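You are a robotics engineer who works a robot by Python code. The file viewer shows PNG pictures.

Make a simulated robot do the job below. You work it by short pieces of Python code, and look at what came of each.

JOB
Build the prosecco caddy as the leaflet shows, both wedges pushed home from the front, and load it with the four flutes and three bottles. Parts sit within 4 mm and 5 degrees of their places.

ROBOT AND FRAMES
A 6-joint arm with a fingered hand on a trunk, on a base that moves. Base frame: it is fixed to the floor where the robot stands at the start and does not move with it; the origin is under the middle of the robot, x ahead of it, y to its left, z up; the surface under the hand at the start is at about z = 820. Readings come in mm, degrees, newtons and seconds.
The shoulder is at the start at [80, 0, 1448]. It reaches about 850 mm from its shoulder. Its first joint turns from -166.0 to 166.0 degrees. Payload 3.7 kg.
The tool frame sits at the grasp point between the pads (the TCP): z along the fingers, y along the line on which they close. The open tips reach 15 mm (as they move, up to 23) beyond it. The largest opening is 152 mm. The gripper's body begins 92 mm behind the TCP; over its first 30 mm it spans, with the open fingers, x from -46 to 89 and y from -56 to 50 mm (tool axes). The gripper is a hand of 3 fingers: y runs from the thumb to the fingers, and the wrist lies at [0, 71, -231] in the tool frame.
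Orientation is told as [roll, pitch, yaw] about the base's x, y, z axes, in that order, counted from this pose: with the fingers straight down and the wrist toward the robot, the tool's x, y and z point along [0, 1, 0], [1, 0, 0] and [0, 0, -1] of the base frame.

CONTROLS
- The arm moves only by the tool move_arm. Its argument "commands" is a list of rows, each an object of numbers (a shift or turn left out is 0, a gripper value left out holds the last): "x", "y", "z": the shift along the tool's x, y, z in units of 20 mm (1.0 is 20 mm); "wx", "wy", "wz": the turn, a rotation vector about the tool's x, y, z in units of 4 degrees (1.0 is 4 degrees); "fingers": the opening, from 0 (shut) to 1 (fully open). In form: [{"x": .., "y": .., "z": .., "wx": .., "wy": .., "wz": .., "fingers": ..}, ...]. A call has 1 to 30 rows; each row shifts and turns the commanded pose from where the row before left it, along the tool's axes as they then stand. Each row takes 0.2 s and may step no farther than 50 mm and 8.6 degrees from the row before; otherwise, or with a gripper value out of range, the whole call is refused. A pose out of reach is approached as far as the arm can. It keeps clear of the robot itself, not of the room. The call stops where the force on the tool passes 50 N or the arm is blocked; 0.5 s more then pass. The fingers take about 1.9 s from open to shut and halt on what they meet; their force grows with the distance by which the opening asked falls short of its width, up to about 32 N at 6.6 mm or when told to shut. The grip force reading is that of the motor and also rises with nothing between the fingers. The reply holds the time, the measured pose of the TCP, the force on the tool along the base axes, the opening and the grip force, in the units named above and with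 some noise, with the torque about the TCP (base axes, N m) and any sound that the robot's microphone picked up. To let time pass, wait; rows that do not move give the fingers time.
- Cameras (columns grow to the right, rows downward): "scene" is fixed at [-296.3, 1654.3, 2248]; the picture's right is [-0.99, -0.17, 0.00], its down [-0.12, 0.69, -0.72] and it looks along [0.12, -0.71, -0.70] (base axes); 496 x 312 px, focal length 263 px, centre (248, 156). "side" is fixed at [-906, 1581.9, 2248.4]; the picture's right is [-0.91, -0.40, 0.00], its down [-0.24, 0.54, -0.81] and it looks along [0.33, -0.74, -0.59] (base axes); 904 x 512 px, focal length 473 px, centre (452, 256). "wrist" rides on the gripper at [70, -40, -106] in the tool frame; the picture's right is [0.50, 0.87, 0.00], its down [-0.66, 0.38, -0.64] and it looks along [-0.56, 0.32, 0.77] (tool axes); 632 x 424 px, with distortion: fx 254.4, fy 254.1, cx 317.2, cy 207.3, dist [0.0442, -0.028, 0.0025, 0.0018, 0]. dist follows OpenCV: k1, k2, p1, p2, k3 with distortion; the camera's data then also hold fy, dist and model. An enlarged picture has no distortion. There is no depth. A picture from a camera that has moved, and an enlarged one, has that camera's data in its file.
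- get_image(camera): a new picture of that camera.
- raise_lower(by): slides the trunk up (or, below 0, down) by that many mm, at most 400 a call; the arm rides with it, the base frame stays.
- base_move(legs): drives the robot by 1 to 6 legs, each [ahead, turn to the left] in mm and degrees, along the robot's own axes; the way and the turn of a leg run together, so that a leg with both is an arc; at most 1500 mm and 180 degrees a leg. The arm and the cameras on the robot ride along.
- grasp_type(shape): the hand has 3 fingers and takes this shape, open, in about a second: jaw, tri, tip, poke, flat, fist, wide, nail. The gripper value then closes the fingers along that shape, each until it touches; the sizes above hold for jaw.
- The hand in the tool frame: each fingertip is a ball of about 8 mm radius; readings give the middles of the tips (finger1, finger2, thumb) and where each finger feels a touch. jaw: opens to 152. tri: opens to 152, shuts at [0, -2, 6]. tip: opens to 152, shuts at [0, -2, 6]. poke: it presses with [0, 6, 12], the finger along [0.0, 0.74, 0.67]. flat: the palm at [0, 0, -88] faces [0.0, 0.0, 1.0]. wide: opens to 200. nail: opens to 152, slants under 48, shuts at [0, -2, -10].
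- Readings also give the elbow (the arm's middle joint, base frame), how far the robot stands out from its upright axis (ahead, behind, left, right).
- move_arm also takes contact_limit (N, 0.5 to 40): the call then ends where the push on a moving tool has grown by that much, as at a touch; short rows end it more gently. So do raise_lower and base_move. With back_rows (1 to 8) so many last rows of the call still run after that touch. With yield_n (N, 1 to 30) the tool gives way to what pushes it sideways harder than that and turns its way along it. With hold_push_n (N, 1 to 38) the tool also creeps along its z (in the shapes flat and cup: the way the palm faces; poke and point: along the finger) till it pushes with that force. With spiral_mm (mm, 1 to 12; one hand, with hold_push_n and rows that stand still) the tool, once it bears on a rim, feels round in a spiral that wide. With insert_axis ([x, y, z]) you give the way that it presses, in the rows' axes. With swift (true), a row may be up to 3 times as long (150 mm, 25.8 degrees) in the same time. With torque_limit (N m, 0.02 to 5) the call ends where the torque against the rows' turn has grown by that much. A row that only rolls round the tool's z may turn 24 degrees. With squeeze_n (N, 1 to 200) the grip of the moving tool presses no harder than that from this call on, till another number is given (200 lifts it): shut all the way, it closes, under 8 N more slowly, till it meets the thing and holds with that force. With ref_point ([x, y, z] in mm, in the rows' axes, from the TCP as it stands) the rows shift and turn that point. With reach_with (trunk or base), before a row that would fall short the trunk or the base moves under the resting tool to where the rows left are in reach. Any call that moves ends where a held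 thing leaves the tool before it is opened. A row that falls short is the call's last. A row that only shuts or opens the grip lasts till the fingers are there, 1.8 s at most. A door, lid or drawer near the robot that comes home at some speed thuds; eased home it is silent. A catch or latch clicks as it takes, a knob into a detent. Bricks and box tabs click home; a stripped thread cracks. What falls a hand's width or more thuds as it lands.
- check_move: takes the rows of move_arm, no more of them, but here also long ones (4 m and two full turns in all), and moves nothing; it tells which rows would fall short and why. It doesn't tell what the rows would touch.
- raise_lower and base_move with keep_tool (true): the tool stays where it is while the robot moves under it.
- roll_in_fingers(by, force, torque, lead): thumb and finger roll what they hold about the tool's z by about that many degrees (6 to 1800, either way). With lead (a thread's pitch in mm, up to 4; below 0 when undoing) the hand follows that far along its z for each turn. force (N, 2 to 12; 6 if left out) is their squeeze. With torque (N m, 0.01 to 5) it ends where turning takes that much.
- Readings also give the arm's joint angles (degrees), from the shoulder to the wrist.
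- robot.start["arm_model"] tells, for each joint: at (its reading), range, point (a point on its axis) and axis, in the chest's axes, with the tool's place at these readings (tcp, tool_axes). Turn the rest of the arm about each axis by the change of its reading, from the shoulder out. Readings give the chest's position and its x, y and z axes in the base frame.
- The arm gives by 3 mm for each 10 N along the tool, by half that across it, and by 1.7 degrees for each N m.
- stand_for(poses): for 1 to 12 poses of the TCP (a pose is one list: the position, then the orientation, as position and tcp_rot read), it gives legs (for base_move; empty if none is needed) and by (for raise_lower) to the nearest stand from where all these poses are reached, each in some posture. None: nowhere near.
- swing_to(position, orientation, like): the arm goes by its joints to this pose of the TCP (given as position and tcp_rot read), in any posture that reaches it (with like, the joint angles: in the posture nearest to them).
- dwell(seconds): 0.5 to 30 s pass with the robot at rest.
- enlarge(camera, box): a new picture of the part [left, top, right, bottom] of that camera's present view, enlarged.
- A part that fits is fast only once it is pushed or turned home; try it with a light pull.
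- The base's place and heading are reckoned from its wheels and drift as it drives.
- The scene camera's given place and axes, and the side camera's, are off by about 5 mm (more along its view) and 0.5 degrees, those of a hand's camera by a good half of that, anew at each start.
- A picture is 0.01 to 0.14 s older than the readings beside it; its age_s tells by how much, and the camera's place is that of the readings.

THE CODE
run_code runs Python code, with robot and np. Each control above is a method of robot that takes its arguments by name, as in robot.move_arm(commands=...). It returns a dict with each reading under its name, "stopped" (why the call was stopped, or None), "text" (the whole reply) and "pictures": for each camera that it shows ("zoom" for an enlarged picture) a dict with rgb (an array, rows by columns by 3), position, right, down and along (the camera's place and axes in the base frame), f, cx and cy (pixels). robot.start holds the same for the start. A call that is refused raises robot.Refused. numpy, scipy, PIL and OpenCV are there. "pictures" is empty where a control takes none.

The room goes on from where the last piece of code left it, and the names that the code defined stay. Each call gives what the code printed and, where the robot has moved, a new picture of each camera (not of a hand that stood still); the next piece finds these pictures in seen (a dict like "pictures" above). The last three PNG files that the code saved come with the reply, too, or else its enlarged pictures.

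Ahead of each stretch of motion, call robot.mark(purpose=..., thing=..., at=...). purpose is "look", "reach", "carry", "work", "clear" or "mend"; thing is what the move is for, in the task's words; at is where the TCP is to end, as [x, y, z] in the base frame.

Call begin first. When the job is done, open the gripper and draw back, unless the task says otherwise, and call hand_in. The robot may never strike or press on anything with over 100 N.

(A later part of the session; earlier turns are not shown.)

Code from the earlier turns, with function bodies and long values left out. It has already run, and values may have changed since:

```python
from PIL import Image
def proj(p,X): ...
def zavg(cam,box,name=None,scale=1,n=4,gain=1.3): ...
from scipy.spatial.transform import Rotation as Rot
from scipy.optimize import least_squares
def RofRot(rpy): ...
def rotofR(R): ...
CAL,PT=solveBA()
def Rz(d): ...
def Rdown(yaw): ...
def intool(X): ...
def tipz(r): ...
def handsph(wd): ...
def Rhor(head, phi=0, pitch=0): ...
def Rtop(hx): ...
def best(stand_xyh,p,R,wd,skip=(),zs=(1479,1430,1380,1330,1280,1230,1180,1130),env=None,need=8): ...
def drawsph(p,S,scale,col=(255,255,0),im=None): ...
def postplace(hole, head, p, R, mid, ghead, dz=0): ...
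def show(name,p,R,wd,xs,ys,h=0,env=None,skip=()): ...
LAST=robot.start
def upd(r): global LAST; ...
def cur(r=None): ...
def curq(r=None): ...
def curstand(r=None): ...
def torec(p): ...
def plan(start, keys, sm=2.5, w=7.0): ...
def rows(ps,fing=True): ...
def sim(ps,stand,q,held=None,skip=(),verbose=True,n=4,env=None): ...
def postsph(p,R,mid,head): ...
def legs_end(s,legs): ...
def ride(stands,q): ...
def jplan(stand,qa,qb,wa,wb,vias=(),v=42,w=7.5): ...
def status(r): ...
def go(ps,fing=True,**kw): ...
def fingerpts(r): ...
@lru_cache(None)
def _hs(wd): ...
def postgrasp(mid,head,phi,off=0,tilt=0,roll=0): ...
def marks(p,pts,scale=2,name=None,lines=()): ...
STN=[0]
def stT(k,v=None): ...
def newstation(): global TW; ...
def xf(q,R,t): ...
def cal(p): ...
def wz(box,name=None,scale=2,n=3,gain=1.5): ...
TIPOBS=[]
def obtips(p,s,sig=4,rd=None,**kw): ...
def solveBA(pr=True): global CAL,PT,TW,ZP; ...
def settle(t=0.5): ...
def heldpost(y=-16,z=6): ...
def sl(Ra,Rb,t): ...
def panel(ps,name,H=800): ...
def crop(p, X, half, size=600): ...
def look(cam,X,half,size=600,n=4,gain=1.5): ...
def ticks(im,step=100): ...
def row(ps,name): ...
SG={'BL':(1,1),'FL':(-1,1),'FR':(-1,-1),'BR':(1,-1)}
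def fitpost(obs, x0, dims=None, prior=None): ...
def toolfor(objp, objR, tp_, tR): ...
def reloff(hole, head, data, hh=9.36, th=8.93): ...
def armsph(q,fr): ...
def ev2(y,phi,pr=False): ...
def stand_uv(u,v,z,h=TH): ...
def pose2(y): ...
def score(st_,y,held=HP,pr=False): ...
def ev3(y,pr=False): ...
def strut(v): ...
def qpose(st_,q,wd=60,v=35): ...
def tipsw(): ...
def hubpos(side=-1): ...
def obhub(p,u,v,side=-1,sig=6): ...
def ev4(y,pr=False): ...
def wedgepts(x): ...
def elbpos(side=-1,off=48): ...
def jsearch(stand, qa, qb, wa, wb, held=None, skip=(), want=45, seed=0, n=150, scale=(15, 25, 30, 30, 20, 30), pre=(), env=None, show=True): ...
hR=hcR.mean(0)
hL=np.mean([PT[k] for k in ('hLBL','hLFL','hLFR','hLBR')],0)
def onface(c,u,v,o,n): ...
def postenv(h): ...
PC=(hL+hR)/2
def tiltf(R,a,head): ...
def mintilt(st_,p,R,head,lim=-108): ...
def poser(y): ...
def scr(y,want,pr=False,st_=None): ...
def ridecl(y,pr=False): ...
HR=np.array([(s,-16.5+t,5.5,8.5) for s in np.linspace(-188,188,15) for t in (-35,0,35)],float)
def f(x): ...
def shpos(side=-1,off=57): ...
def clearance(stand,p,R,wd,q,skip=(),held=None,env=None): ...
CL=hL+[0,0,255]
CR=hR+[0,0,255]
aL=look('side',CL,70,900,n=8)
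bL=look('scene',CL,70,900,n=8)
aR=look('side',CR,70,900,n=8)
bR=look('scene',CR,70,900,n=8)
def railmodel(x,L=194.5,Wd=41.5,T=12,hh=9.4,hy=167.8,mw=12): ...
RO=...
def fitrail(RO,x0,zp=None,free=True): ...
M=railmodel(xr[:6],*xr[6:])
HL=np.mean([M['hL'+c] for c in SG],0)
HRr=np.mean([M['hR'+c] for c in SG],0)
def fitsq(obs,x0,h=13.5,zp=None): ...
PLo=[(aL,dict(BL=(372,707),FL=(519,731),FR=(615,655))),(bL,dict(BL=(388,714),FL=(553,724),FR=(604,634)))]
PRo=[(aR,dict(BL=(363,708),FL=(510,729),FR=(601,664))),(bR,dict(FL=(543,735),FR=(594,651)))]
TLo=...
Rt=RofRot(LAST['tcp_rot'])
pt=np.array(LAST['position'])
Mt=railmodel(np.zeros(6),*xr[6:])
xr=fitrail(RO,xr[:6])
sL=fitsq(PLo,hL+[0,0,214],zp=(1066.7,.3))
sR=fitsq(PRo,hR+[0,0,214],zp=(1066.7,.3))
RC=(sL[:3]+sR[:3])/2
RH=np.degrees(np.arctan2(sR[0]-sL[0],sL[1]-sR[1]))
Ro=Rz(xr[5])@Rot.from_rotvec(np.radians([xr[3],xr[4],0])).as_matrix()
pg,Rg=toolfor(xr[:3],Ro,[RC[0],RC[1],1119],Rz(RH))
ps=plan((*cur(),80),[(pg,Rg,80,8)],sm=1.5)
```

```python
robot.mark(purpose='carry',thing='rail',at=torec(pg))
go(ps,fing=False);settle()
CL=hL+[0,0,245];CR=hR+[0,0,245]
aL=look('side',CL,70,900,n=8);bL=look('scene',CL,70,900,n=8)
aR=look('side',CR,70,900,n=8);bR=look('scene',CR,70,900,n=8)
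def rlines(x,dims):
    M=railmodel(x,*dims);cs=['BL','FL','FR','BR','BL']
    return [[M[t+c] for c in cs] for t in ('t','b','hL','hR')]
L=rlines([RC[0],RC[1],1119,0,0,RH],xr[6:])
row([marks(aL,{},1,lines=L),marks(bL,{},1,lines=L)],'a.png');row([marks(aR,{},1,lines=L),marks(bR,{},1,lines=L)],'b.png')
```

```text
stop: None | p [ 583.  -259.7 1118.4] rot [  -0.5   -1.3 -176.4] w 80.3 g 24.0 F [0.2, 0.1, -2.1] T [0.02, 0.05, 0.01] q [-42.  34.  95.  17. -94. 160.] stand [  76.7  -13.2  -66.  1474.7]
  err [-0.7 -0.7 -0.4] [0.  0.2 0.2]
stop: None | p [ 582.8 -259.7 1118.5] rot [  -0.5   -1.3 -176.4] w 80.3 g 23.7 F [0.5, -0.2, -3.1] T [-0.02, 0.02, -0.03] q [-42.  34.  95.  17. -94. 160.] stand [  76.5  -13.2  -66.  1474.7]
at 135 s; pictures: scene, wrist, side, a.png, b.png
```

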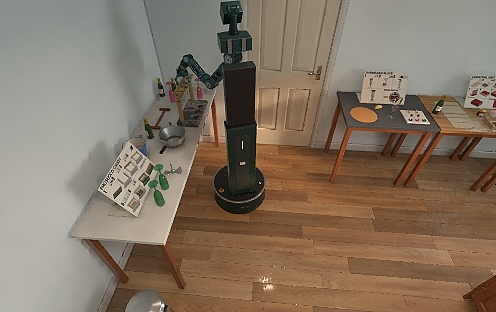

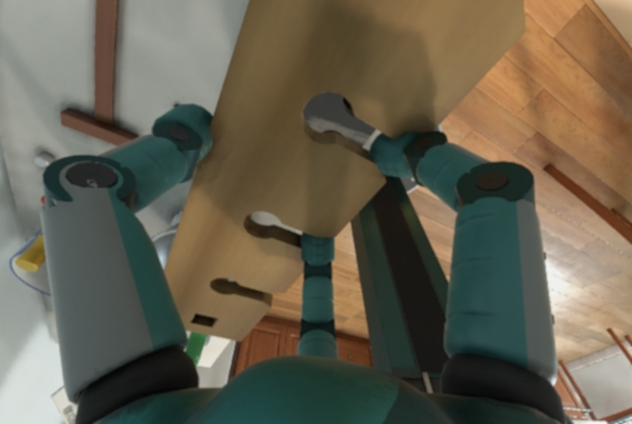

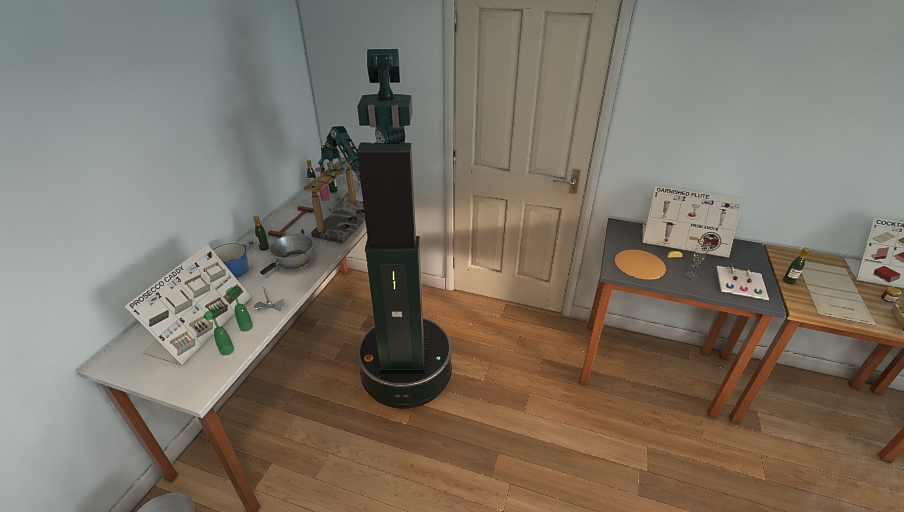

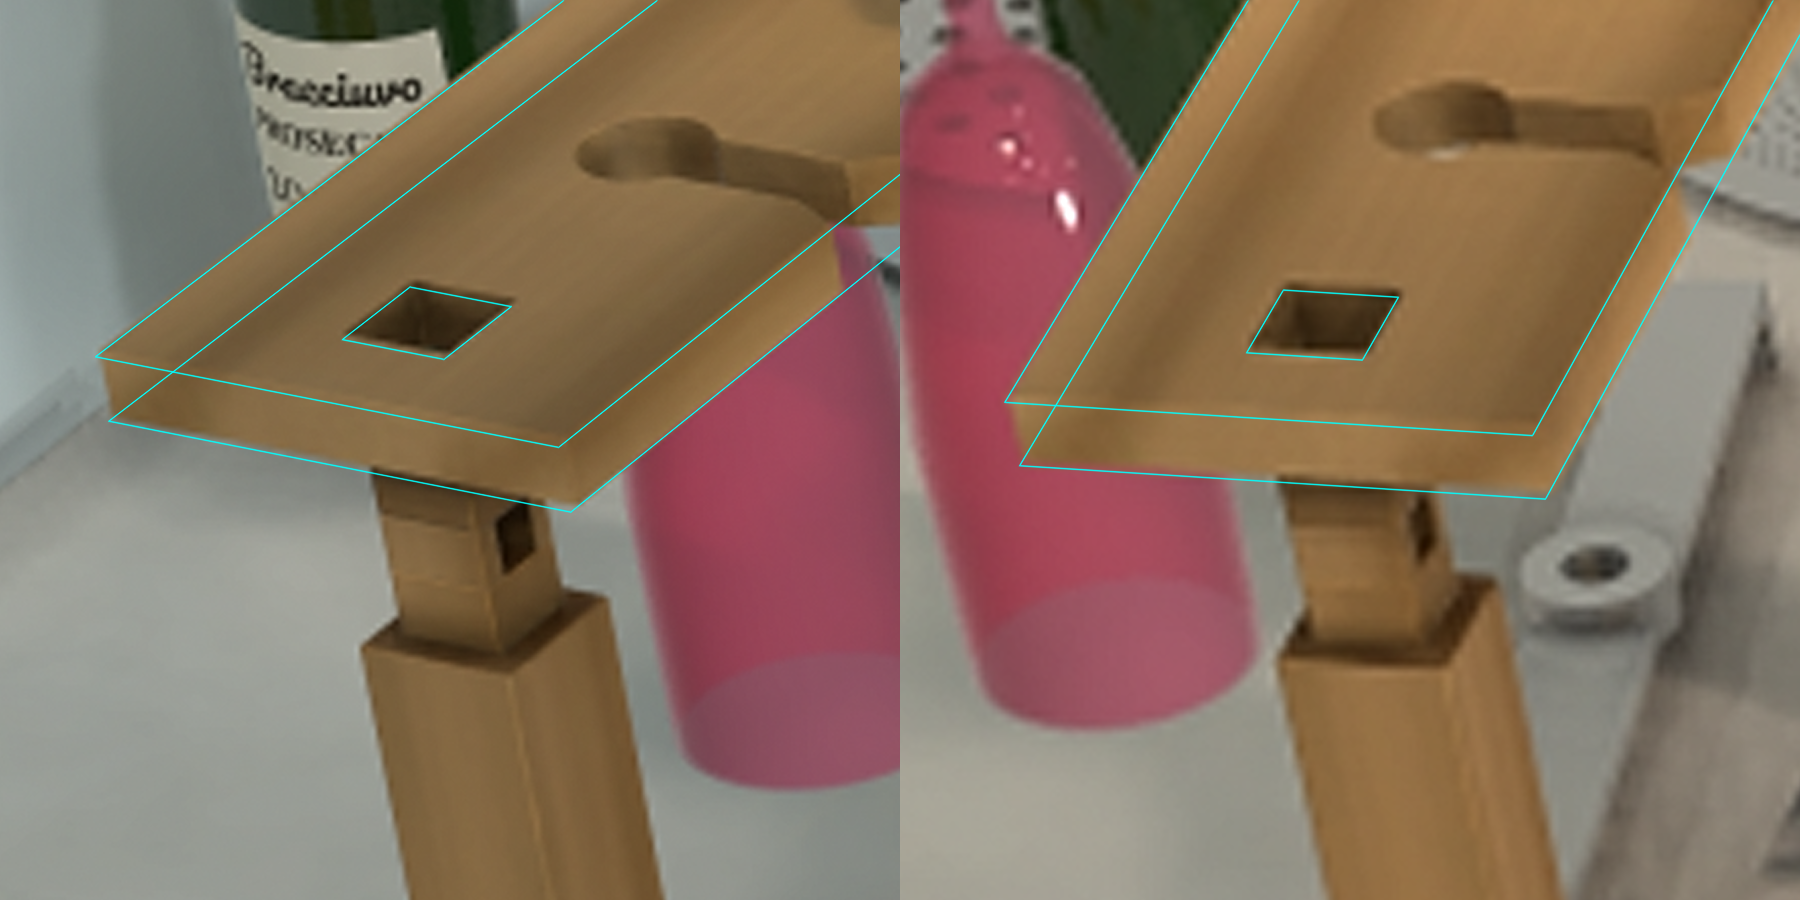

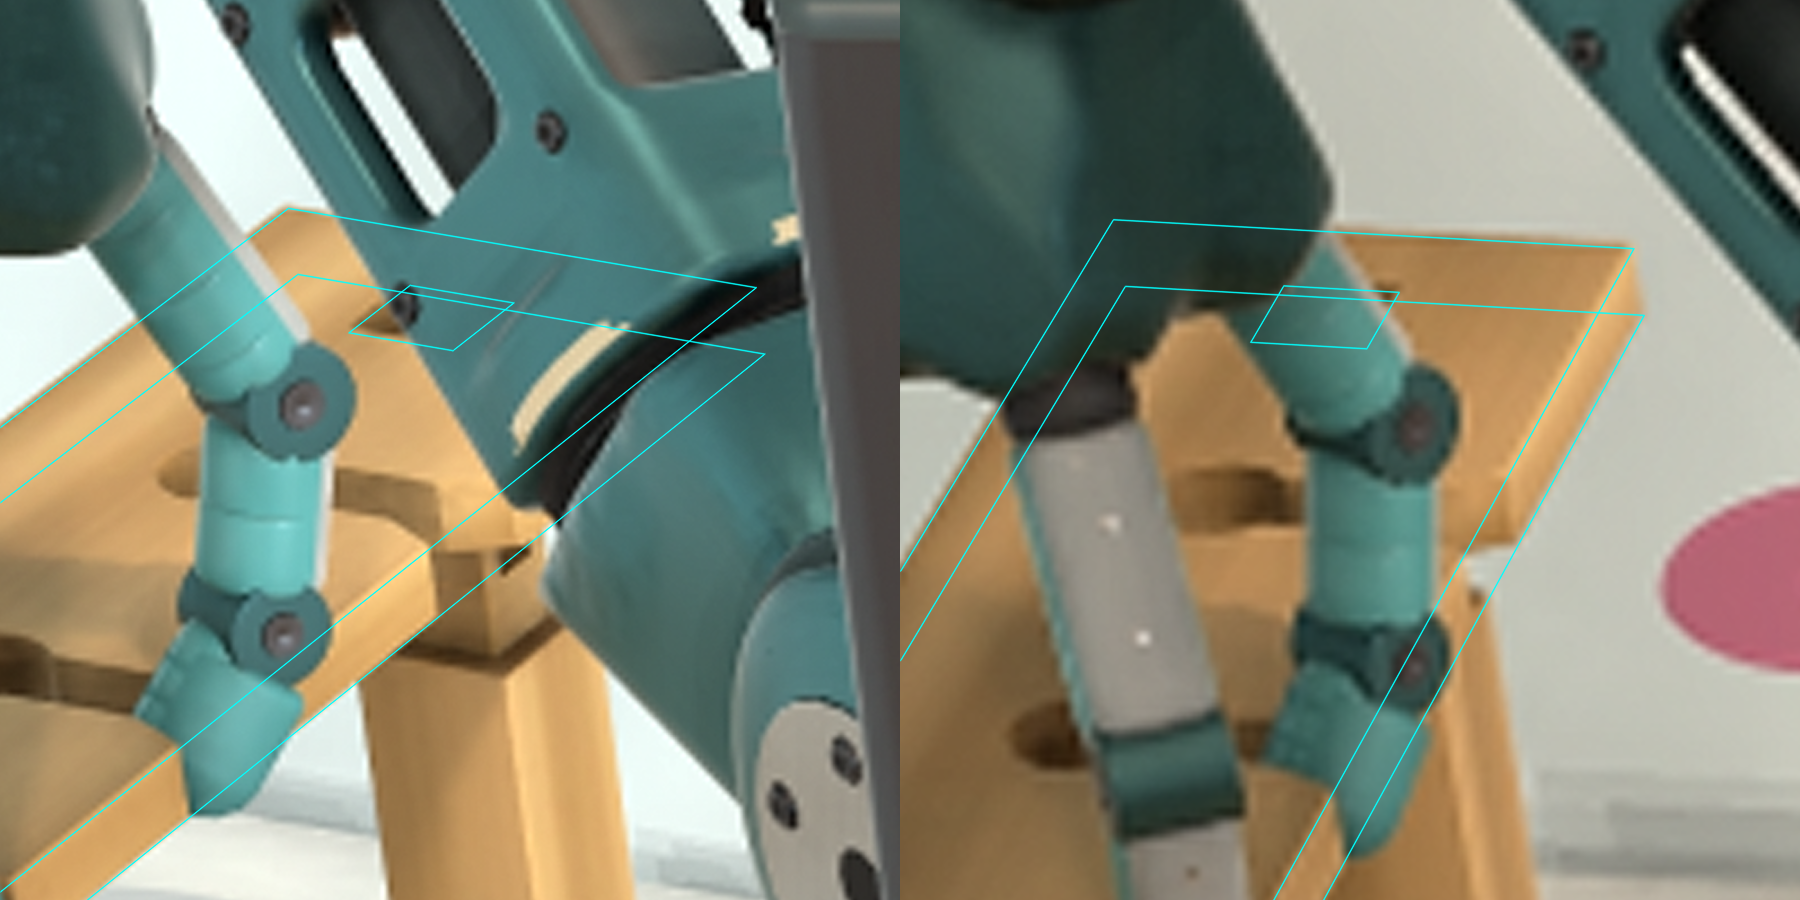

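```python
p,R=cur()
pA=pg.copy();pA[2]=1113;pB=pg.copy();pB[2]=1075
ps=plan((p,R,80),[(pA,Rg,80,5),(pB,Rg,80,5)],sm=1)
robot.mark(purpose='carry',thing='rail',at=torec([pg[0],pg[1],1078]))
r=go(ps,fing=False,contact_limit=9);print(r['text']);settle()
aL=look('side',CL,70,900,n=6);bL=look('scene',CL,70,900,n=6)
aR=look('side',CR,70,900,n=6);bR=look('scene',CR,70,900,n=6)
L=rlines([RC[0],RC[1],1078.2,0,0,RH],xr[6:])
row([marks(aL,{},1,lines=L),marks(bL,{},1,lines=L)],'a.png');row([marks(aR,{},1,lines=L),marks(bR,{},1,lines=L)],'b.png')
```

```text
stop: None | p [ 583.2 -257.6 1078.8] rot [  -0.4   -0.8 -176.8] w 80.5 g 24.2 F [-1.2, -0.4, 4.2] T [-0.01, 0.03, 0.01] q [-42.  31.  92.  17. -86. 158.] stand [  75.3  -12.5  -66.  1474.2]
  err [-0.5  1.4  3.8] [-0.  -0.3 -0.2]
time_s: 137.5
position: [597.4, -270.7, 1078.8]
tcp_rot: [-0.4, -0.8, -179.9]
wrist_force: [-1.2, -0.4, 4.2]
ft_torque: [-0.01, 0.03, 0.01]
width: 80.5
grip_force: 24.2
shape: jaw
fingertips: [[33.1, 19.9, 5.8], [-32.8, 19.6, 5.6], [0.6, -63.8, 6.2]]
touch: [[35.3, 18.6, 3.1], [-36.5, 18.0, 2.8], [0.0, -59.1, 4.3]]
joint angles: [-42.5, 30.8, 0.0, 91.5, 16.9, -86.5, 157.8]
elbow: [314.3, -165.1, 1198.5]
joints allow a turn about the tool's z of: [10.0, -70.0]
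trunk travel left (down, up): [-835.0, 5.0]
robot x, y, heading: [104.5, 2.6, -69.0]
stands out: [539.0, 268.0, 448.0, 304.0]
chest position: [103.6, 1.8, 1474.2]
chest axes: [[0.3555, -0.9347, 0.0005], [0.9347, 0.3555, 0.0005], [-0.0007, 0.0003, 1.0]]
stop: None | p [ 583.3 -257.6 1078.8] rot [  -0.4   -0.8 -176.9] w 80.5 g 23.5 F [-0.7, -0.2, 2.7] T [-0.01, 0.02, 0.02] q [-42.  31.  92.  17. -86. 158.] stand [  75.5  -12.6  -66.  1474.1]
at 138 s; pictures: scene, wrist, side, a.png, b.png
```

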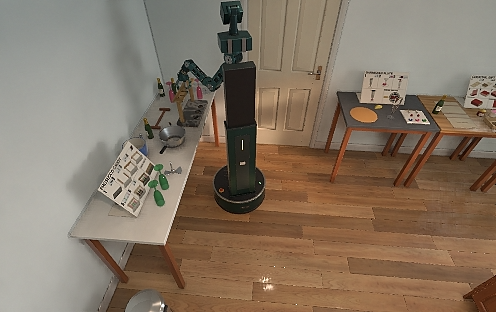

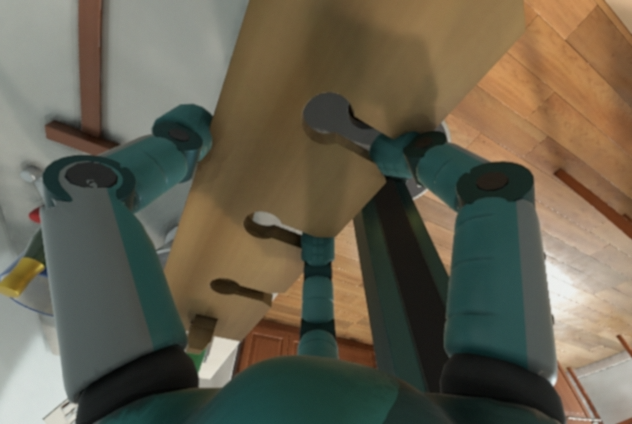

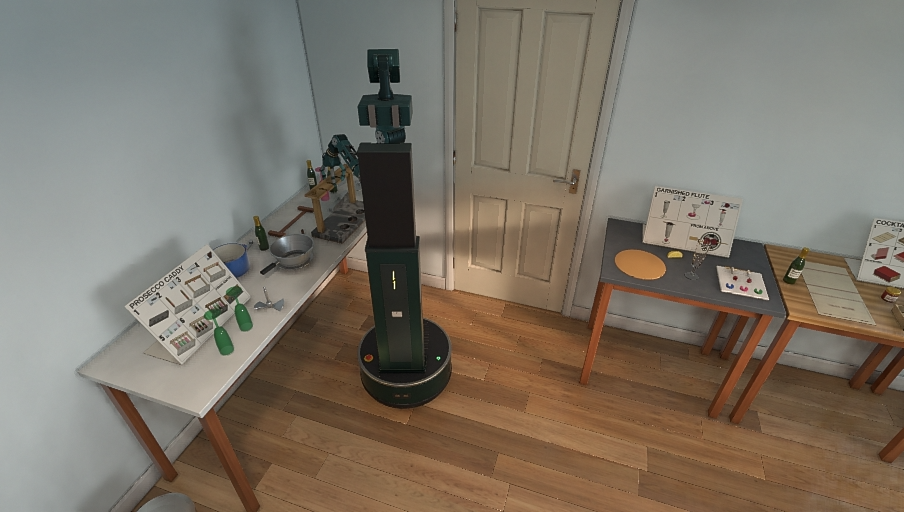

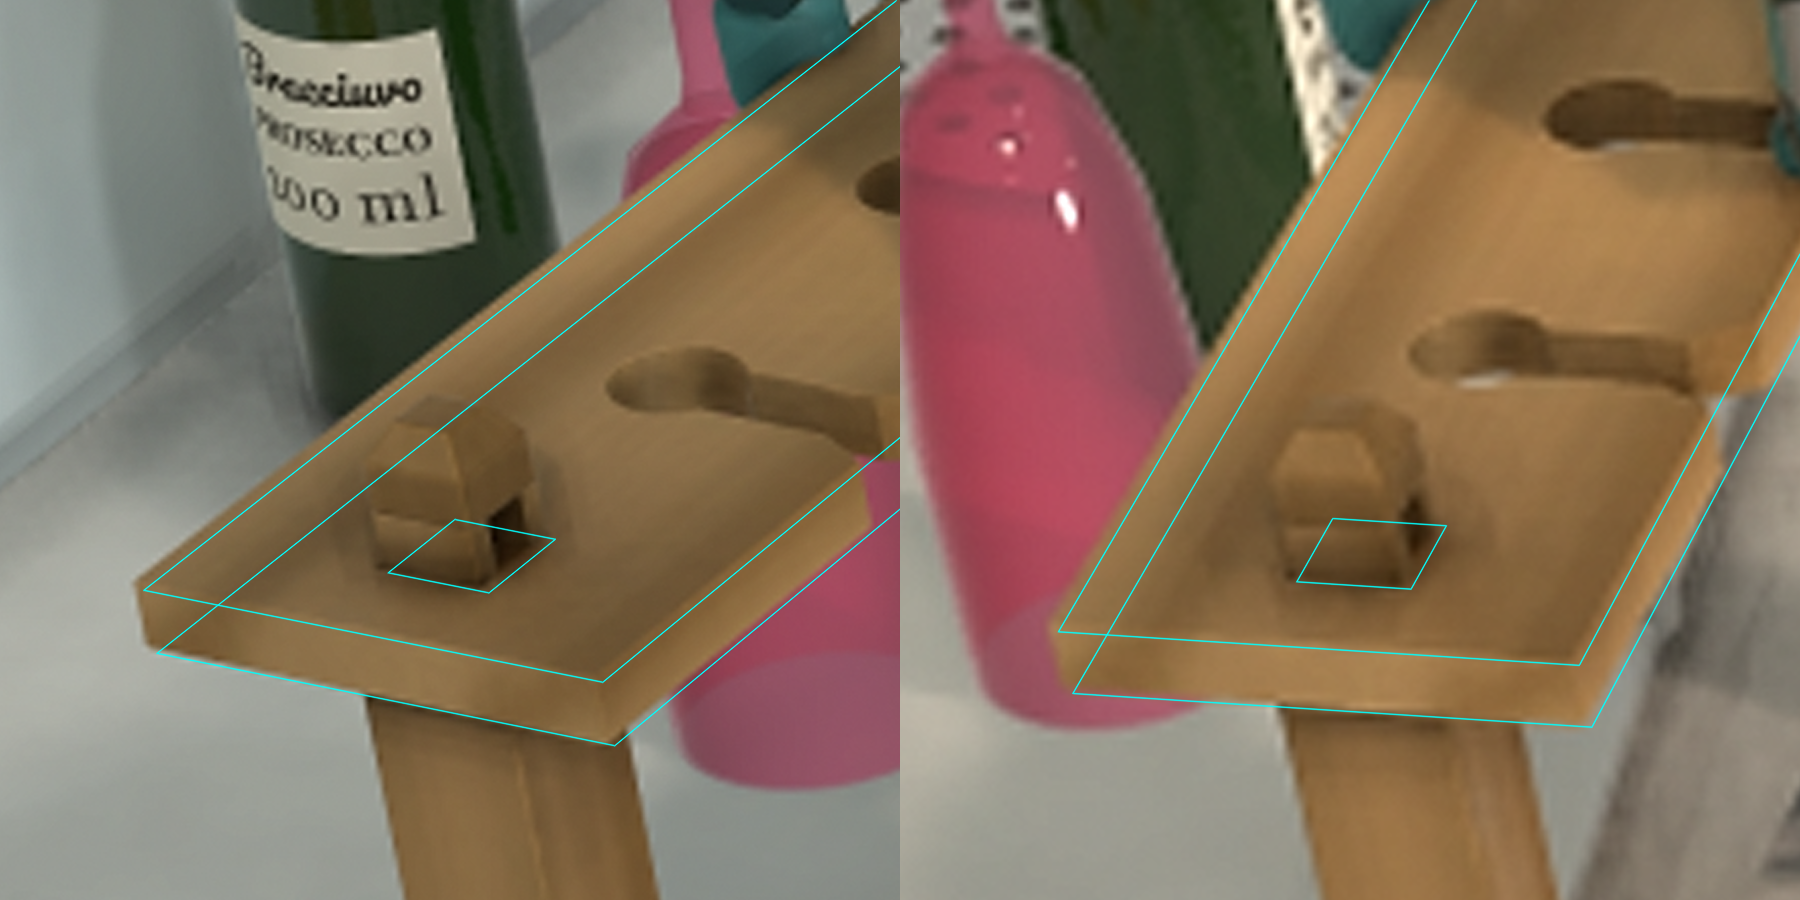

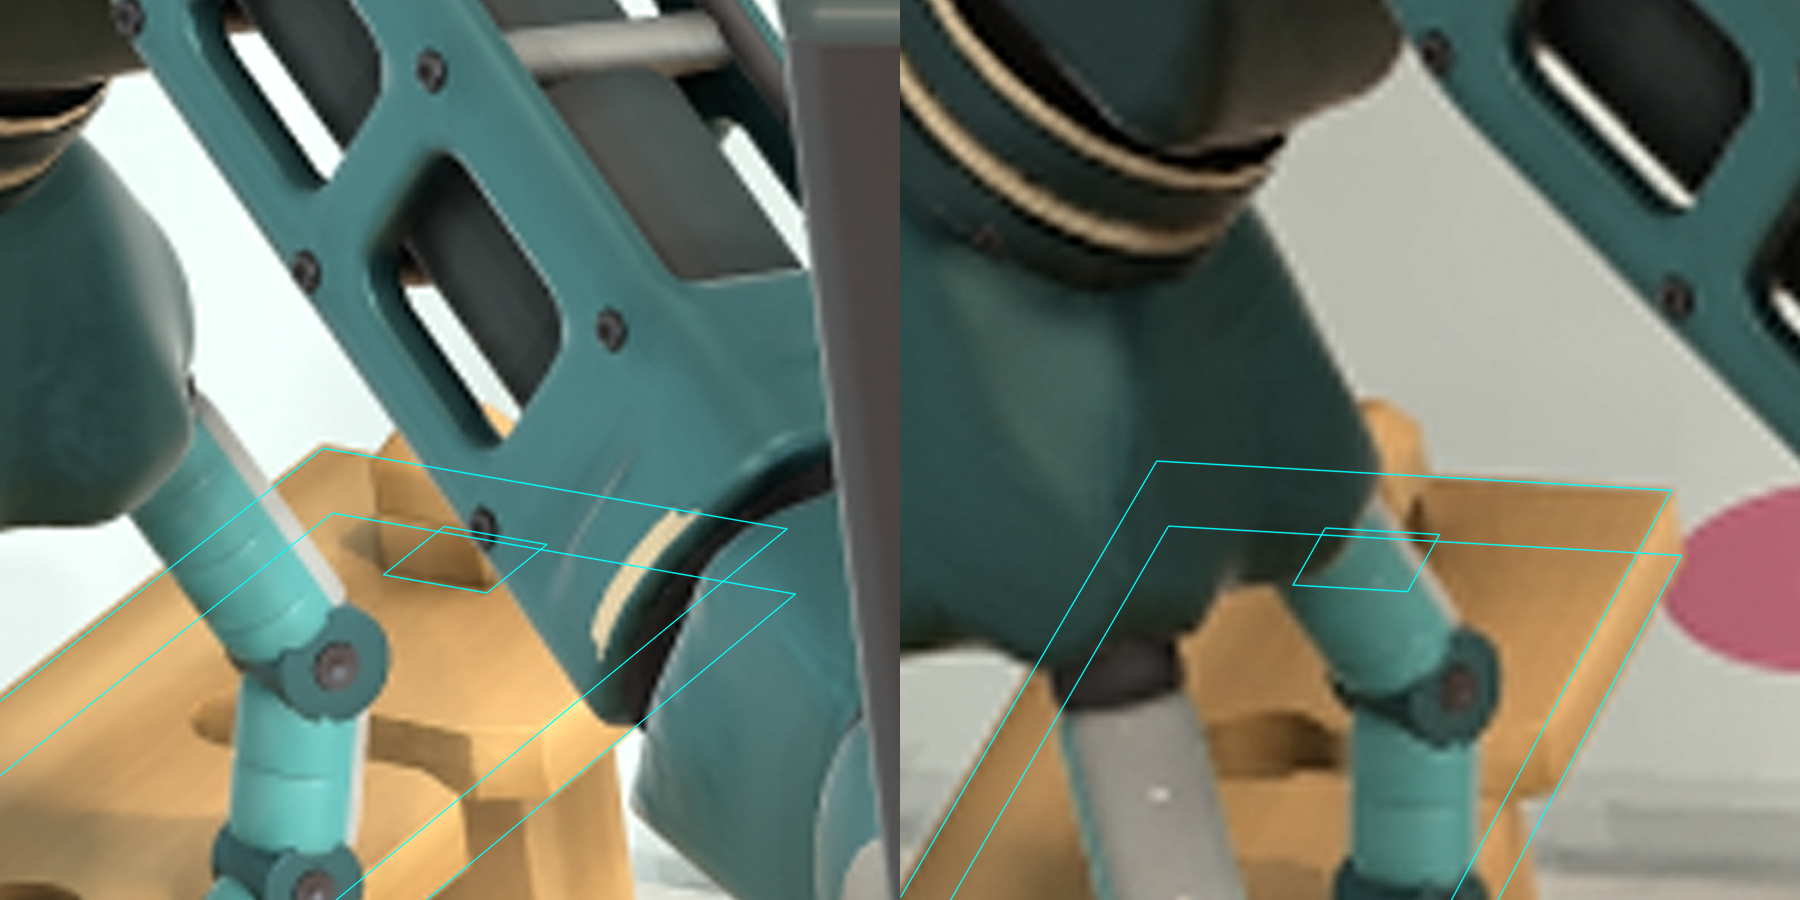

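```python
robot.mark(purpose='clear',thing='rail',at=LAST['position'])
r=upd(robot.move_arm(commands=[{},{},{'fingers':85/152},{}],squeeze_n=2));status(r);print(r['fingertips'],r.get('touch'))
```

```text
stop: None | p [ 583.2 -257.6 1078.4] rot [  -0.3   -0.8 -176.9] w 82.9 g 0.1 F [-0.4, 0.7, 3.9] T [-0.07, 0.05, 0.0] q [-42.  31.  92.  17. -86. 158.] stand [  75.2  -12.6  -66.  1474.1]
[[34.3, 19.8, 6.3], [-33.6, 18.7, 6.1], [-0.2, -67.2, 4.8]] [[40.1, 19.4, 0.4], [-38.8, 18.6, 1.9], [-0.5, -59.8, 3.4]]
at 139 s; pictures: scene, wrist, side
```

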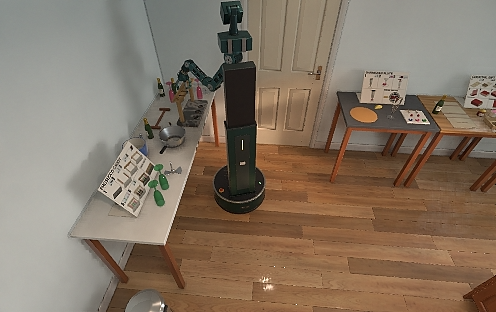

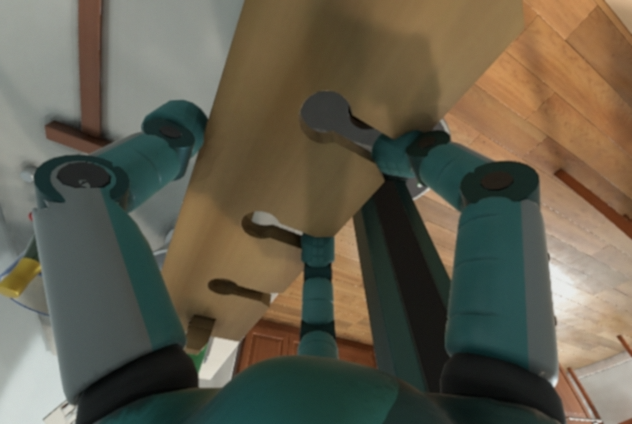

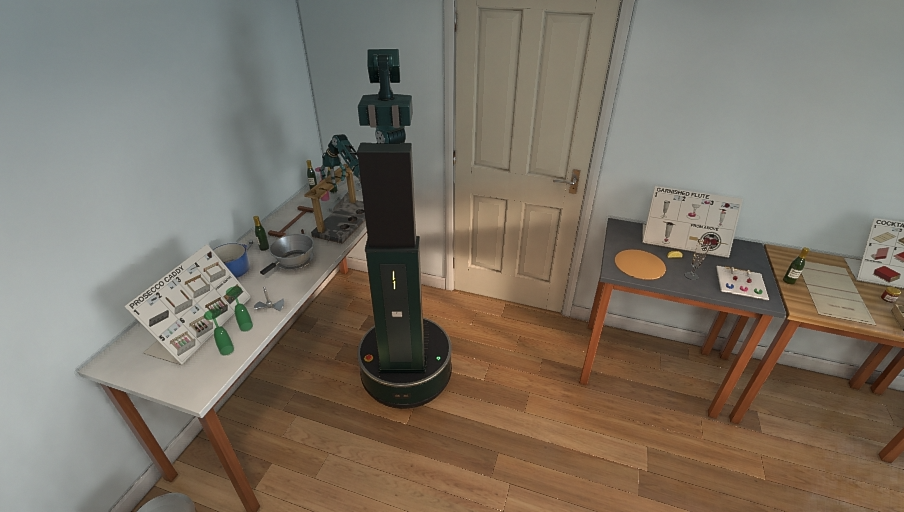

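```python
p,R=cur()
ps=plan((p,R,85),[(p+[-1,0,7],R,85,4),(p+[-2,0,22],R,86,8),(p+[-4,0,60],R,86,16)],sm=1)
robot.mark(purpose='clear',thing='rail',at=torec(ps[-1][0]))
go(ps);settle();print(LAST['fingertips'],LAST.get('touch'))
C=PC+[0,0,200]
a=look('side',C,230,900,n=6);b=look('scene',C,230,900,n=6)
row([a,b],'a.png')
w1=wz([0,0,632,424],'w.png',scale=2)
```

```text
stop: None | p [ 579.6 -257.  1136. ] rot [  -0.5   -0.9 -176.9] w 86.6 g 0.0 F [-0.5, -0.2, -0.2] T [0.01, -0.02, -0.01] q [-42.  35.  98.  17. -97. 161.] stand [  75.7  -12.9  -66.  1475.1]
  err [ 0.4  0.6 -2.4] [ 0.2  0.1 -0. ]
stop: None | p [ 579.8 -256.9 1135.9] rot [  -0.5   -0.9 -176.9] w 86.2 g 0.1 F [0.2, -0.3, -0.6] T [0.03, 0.0, 0.01] q [-42.  35.  98.  17. -97. 161.] stand [  75.6  -12.9  -66.  1475.1]
[[44.4, 25.3, 6.3], [-44.7, 25.9, 6.1], [0.7, -52.2, 5.8]] None
at 142 s; pictures: scene, wrist, side, a.png, w.png
```

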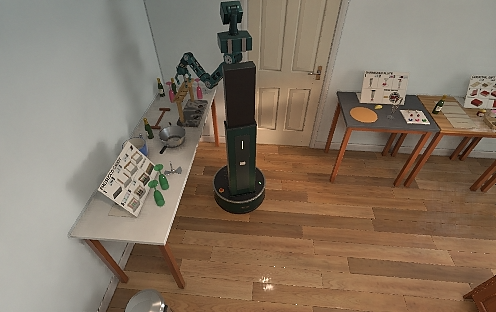

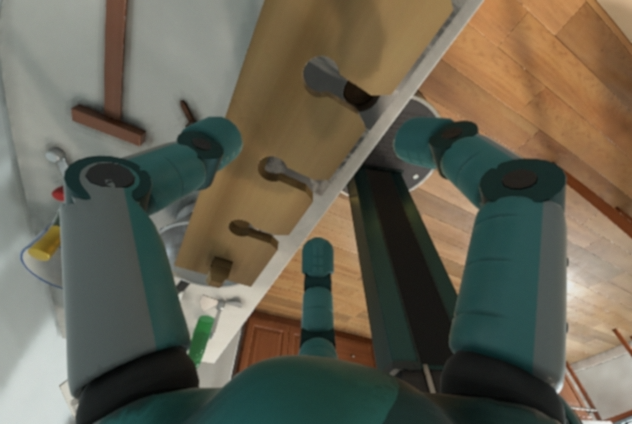

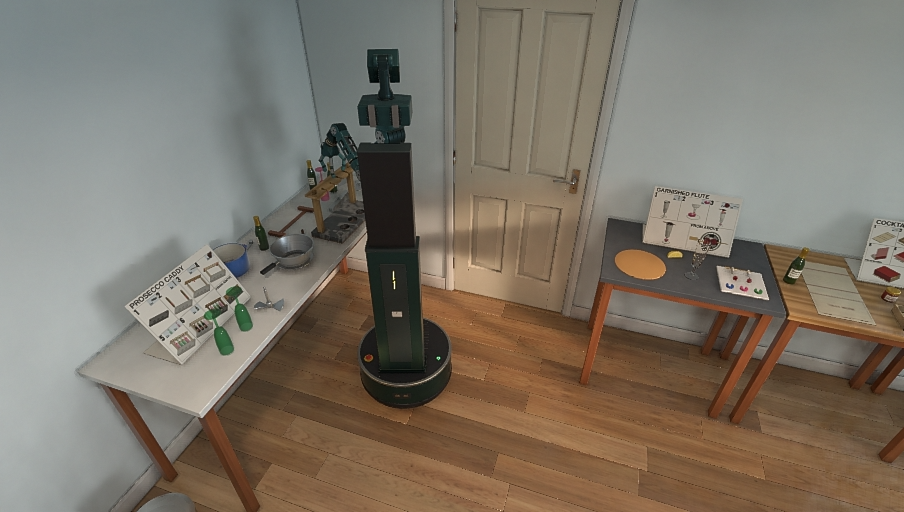

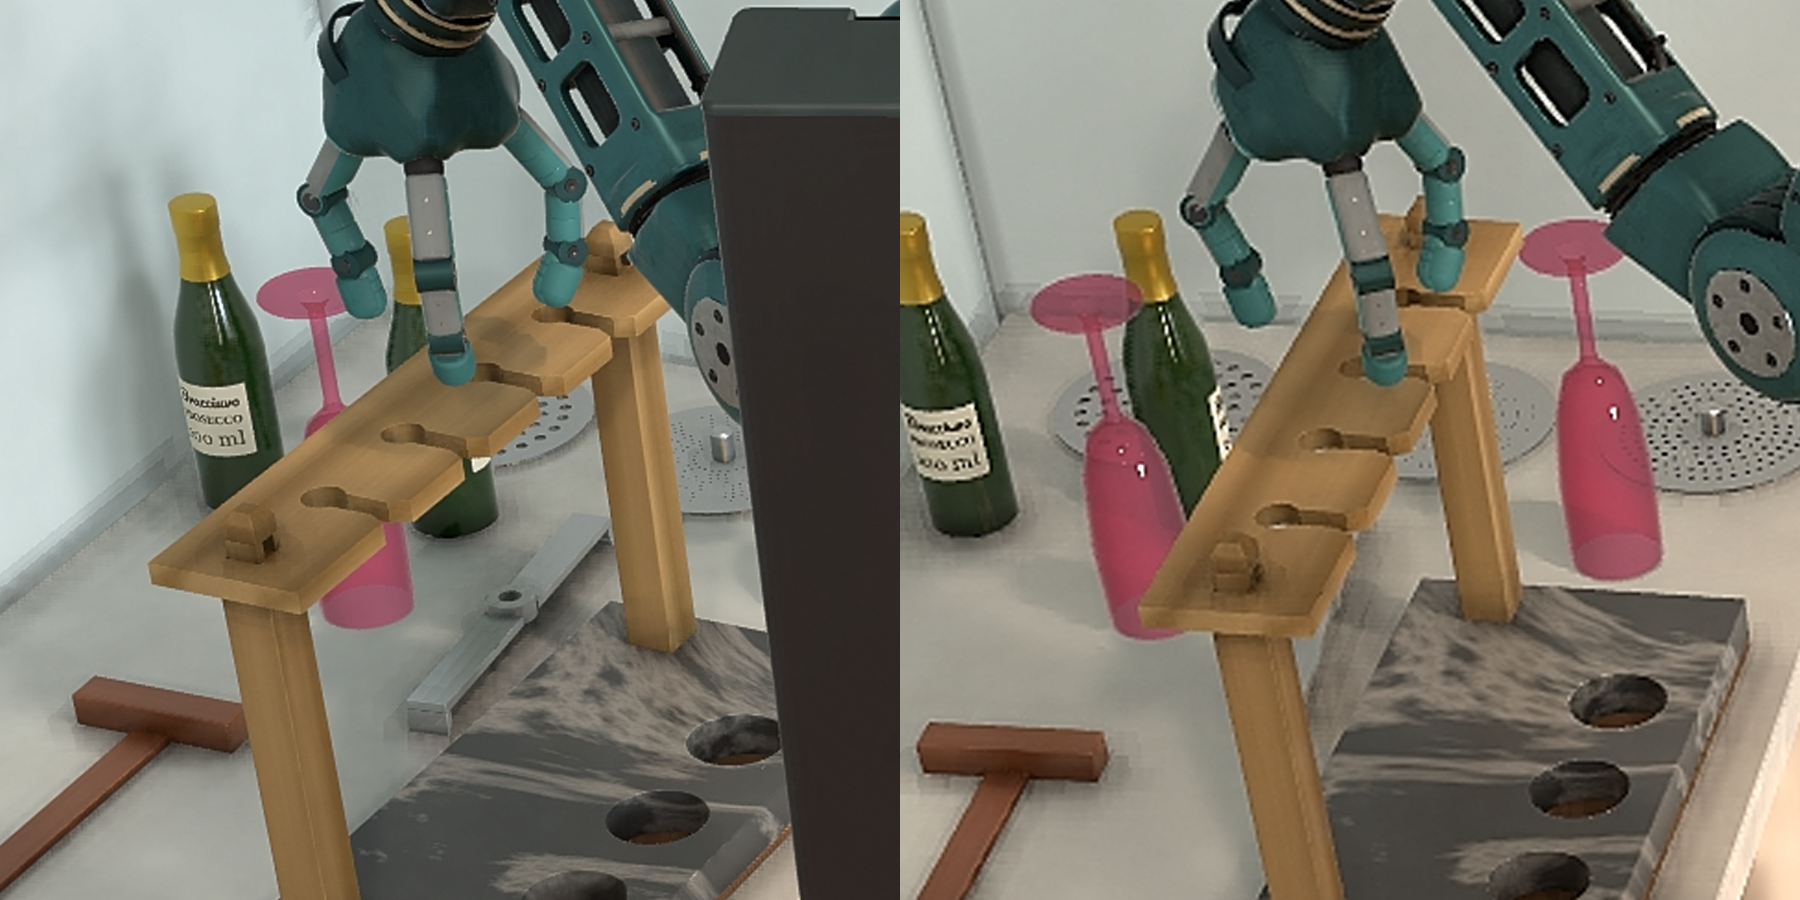

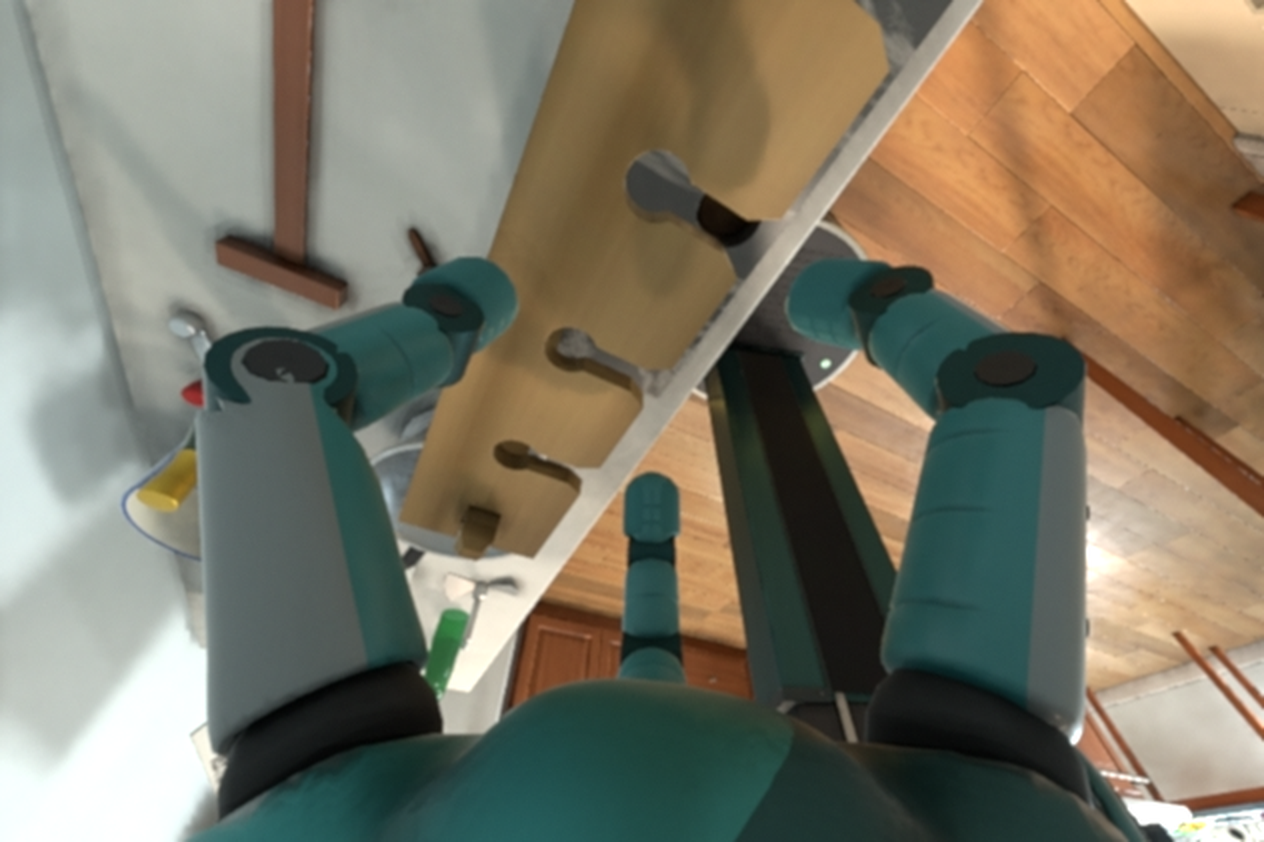

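```python
W1=np.array([706,-72,832.])
a1=look('side',W1,55,900,n=8);b1=look('scene',W1,55,900,n=8)
row([a1,b1],'a.png')
lf_=(PT['lTL']+PT['lTR'])/2;print(PT['lTL'],PT['lTR'],PT['lf'],PT['lc'])
l=zavg('side',[120,240,260,370],None,1,6,1.3);im=Image.fromarray(l['rgb']);print(im.size)
im=im.resize((im.width*2,im.height*2),Image.LANCZOS).rotate(-38,expand=False,resample=Image.BICUBIC);im.save('l.png')
CL=hL+[0,0,235];CR=hR+[0,0,235]
aL=look('side',CL,60,600,n=8);bL=look('scene',CL,60,600,n=8)
aR=look('side',CR,60,600,n=8);bR=look('scene',CR,60,600,n=8)
Image.fromarray(np.vstack([np.hstack([aL['rgb'],bL['rgb']]),np.hstack([aR['rgb'],bR['rgb']])])).save('b.png')
```

```text
[ 695.81  888.92 1085.67] [ 733.89  468.42 1084.14] [738.61 892.46 823.51] [548.56 875.62 825.2 ]
(904, 512)
at 142 s; pictures: a.png, l.png, b.png
```

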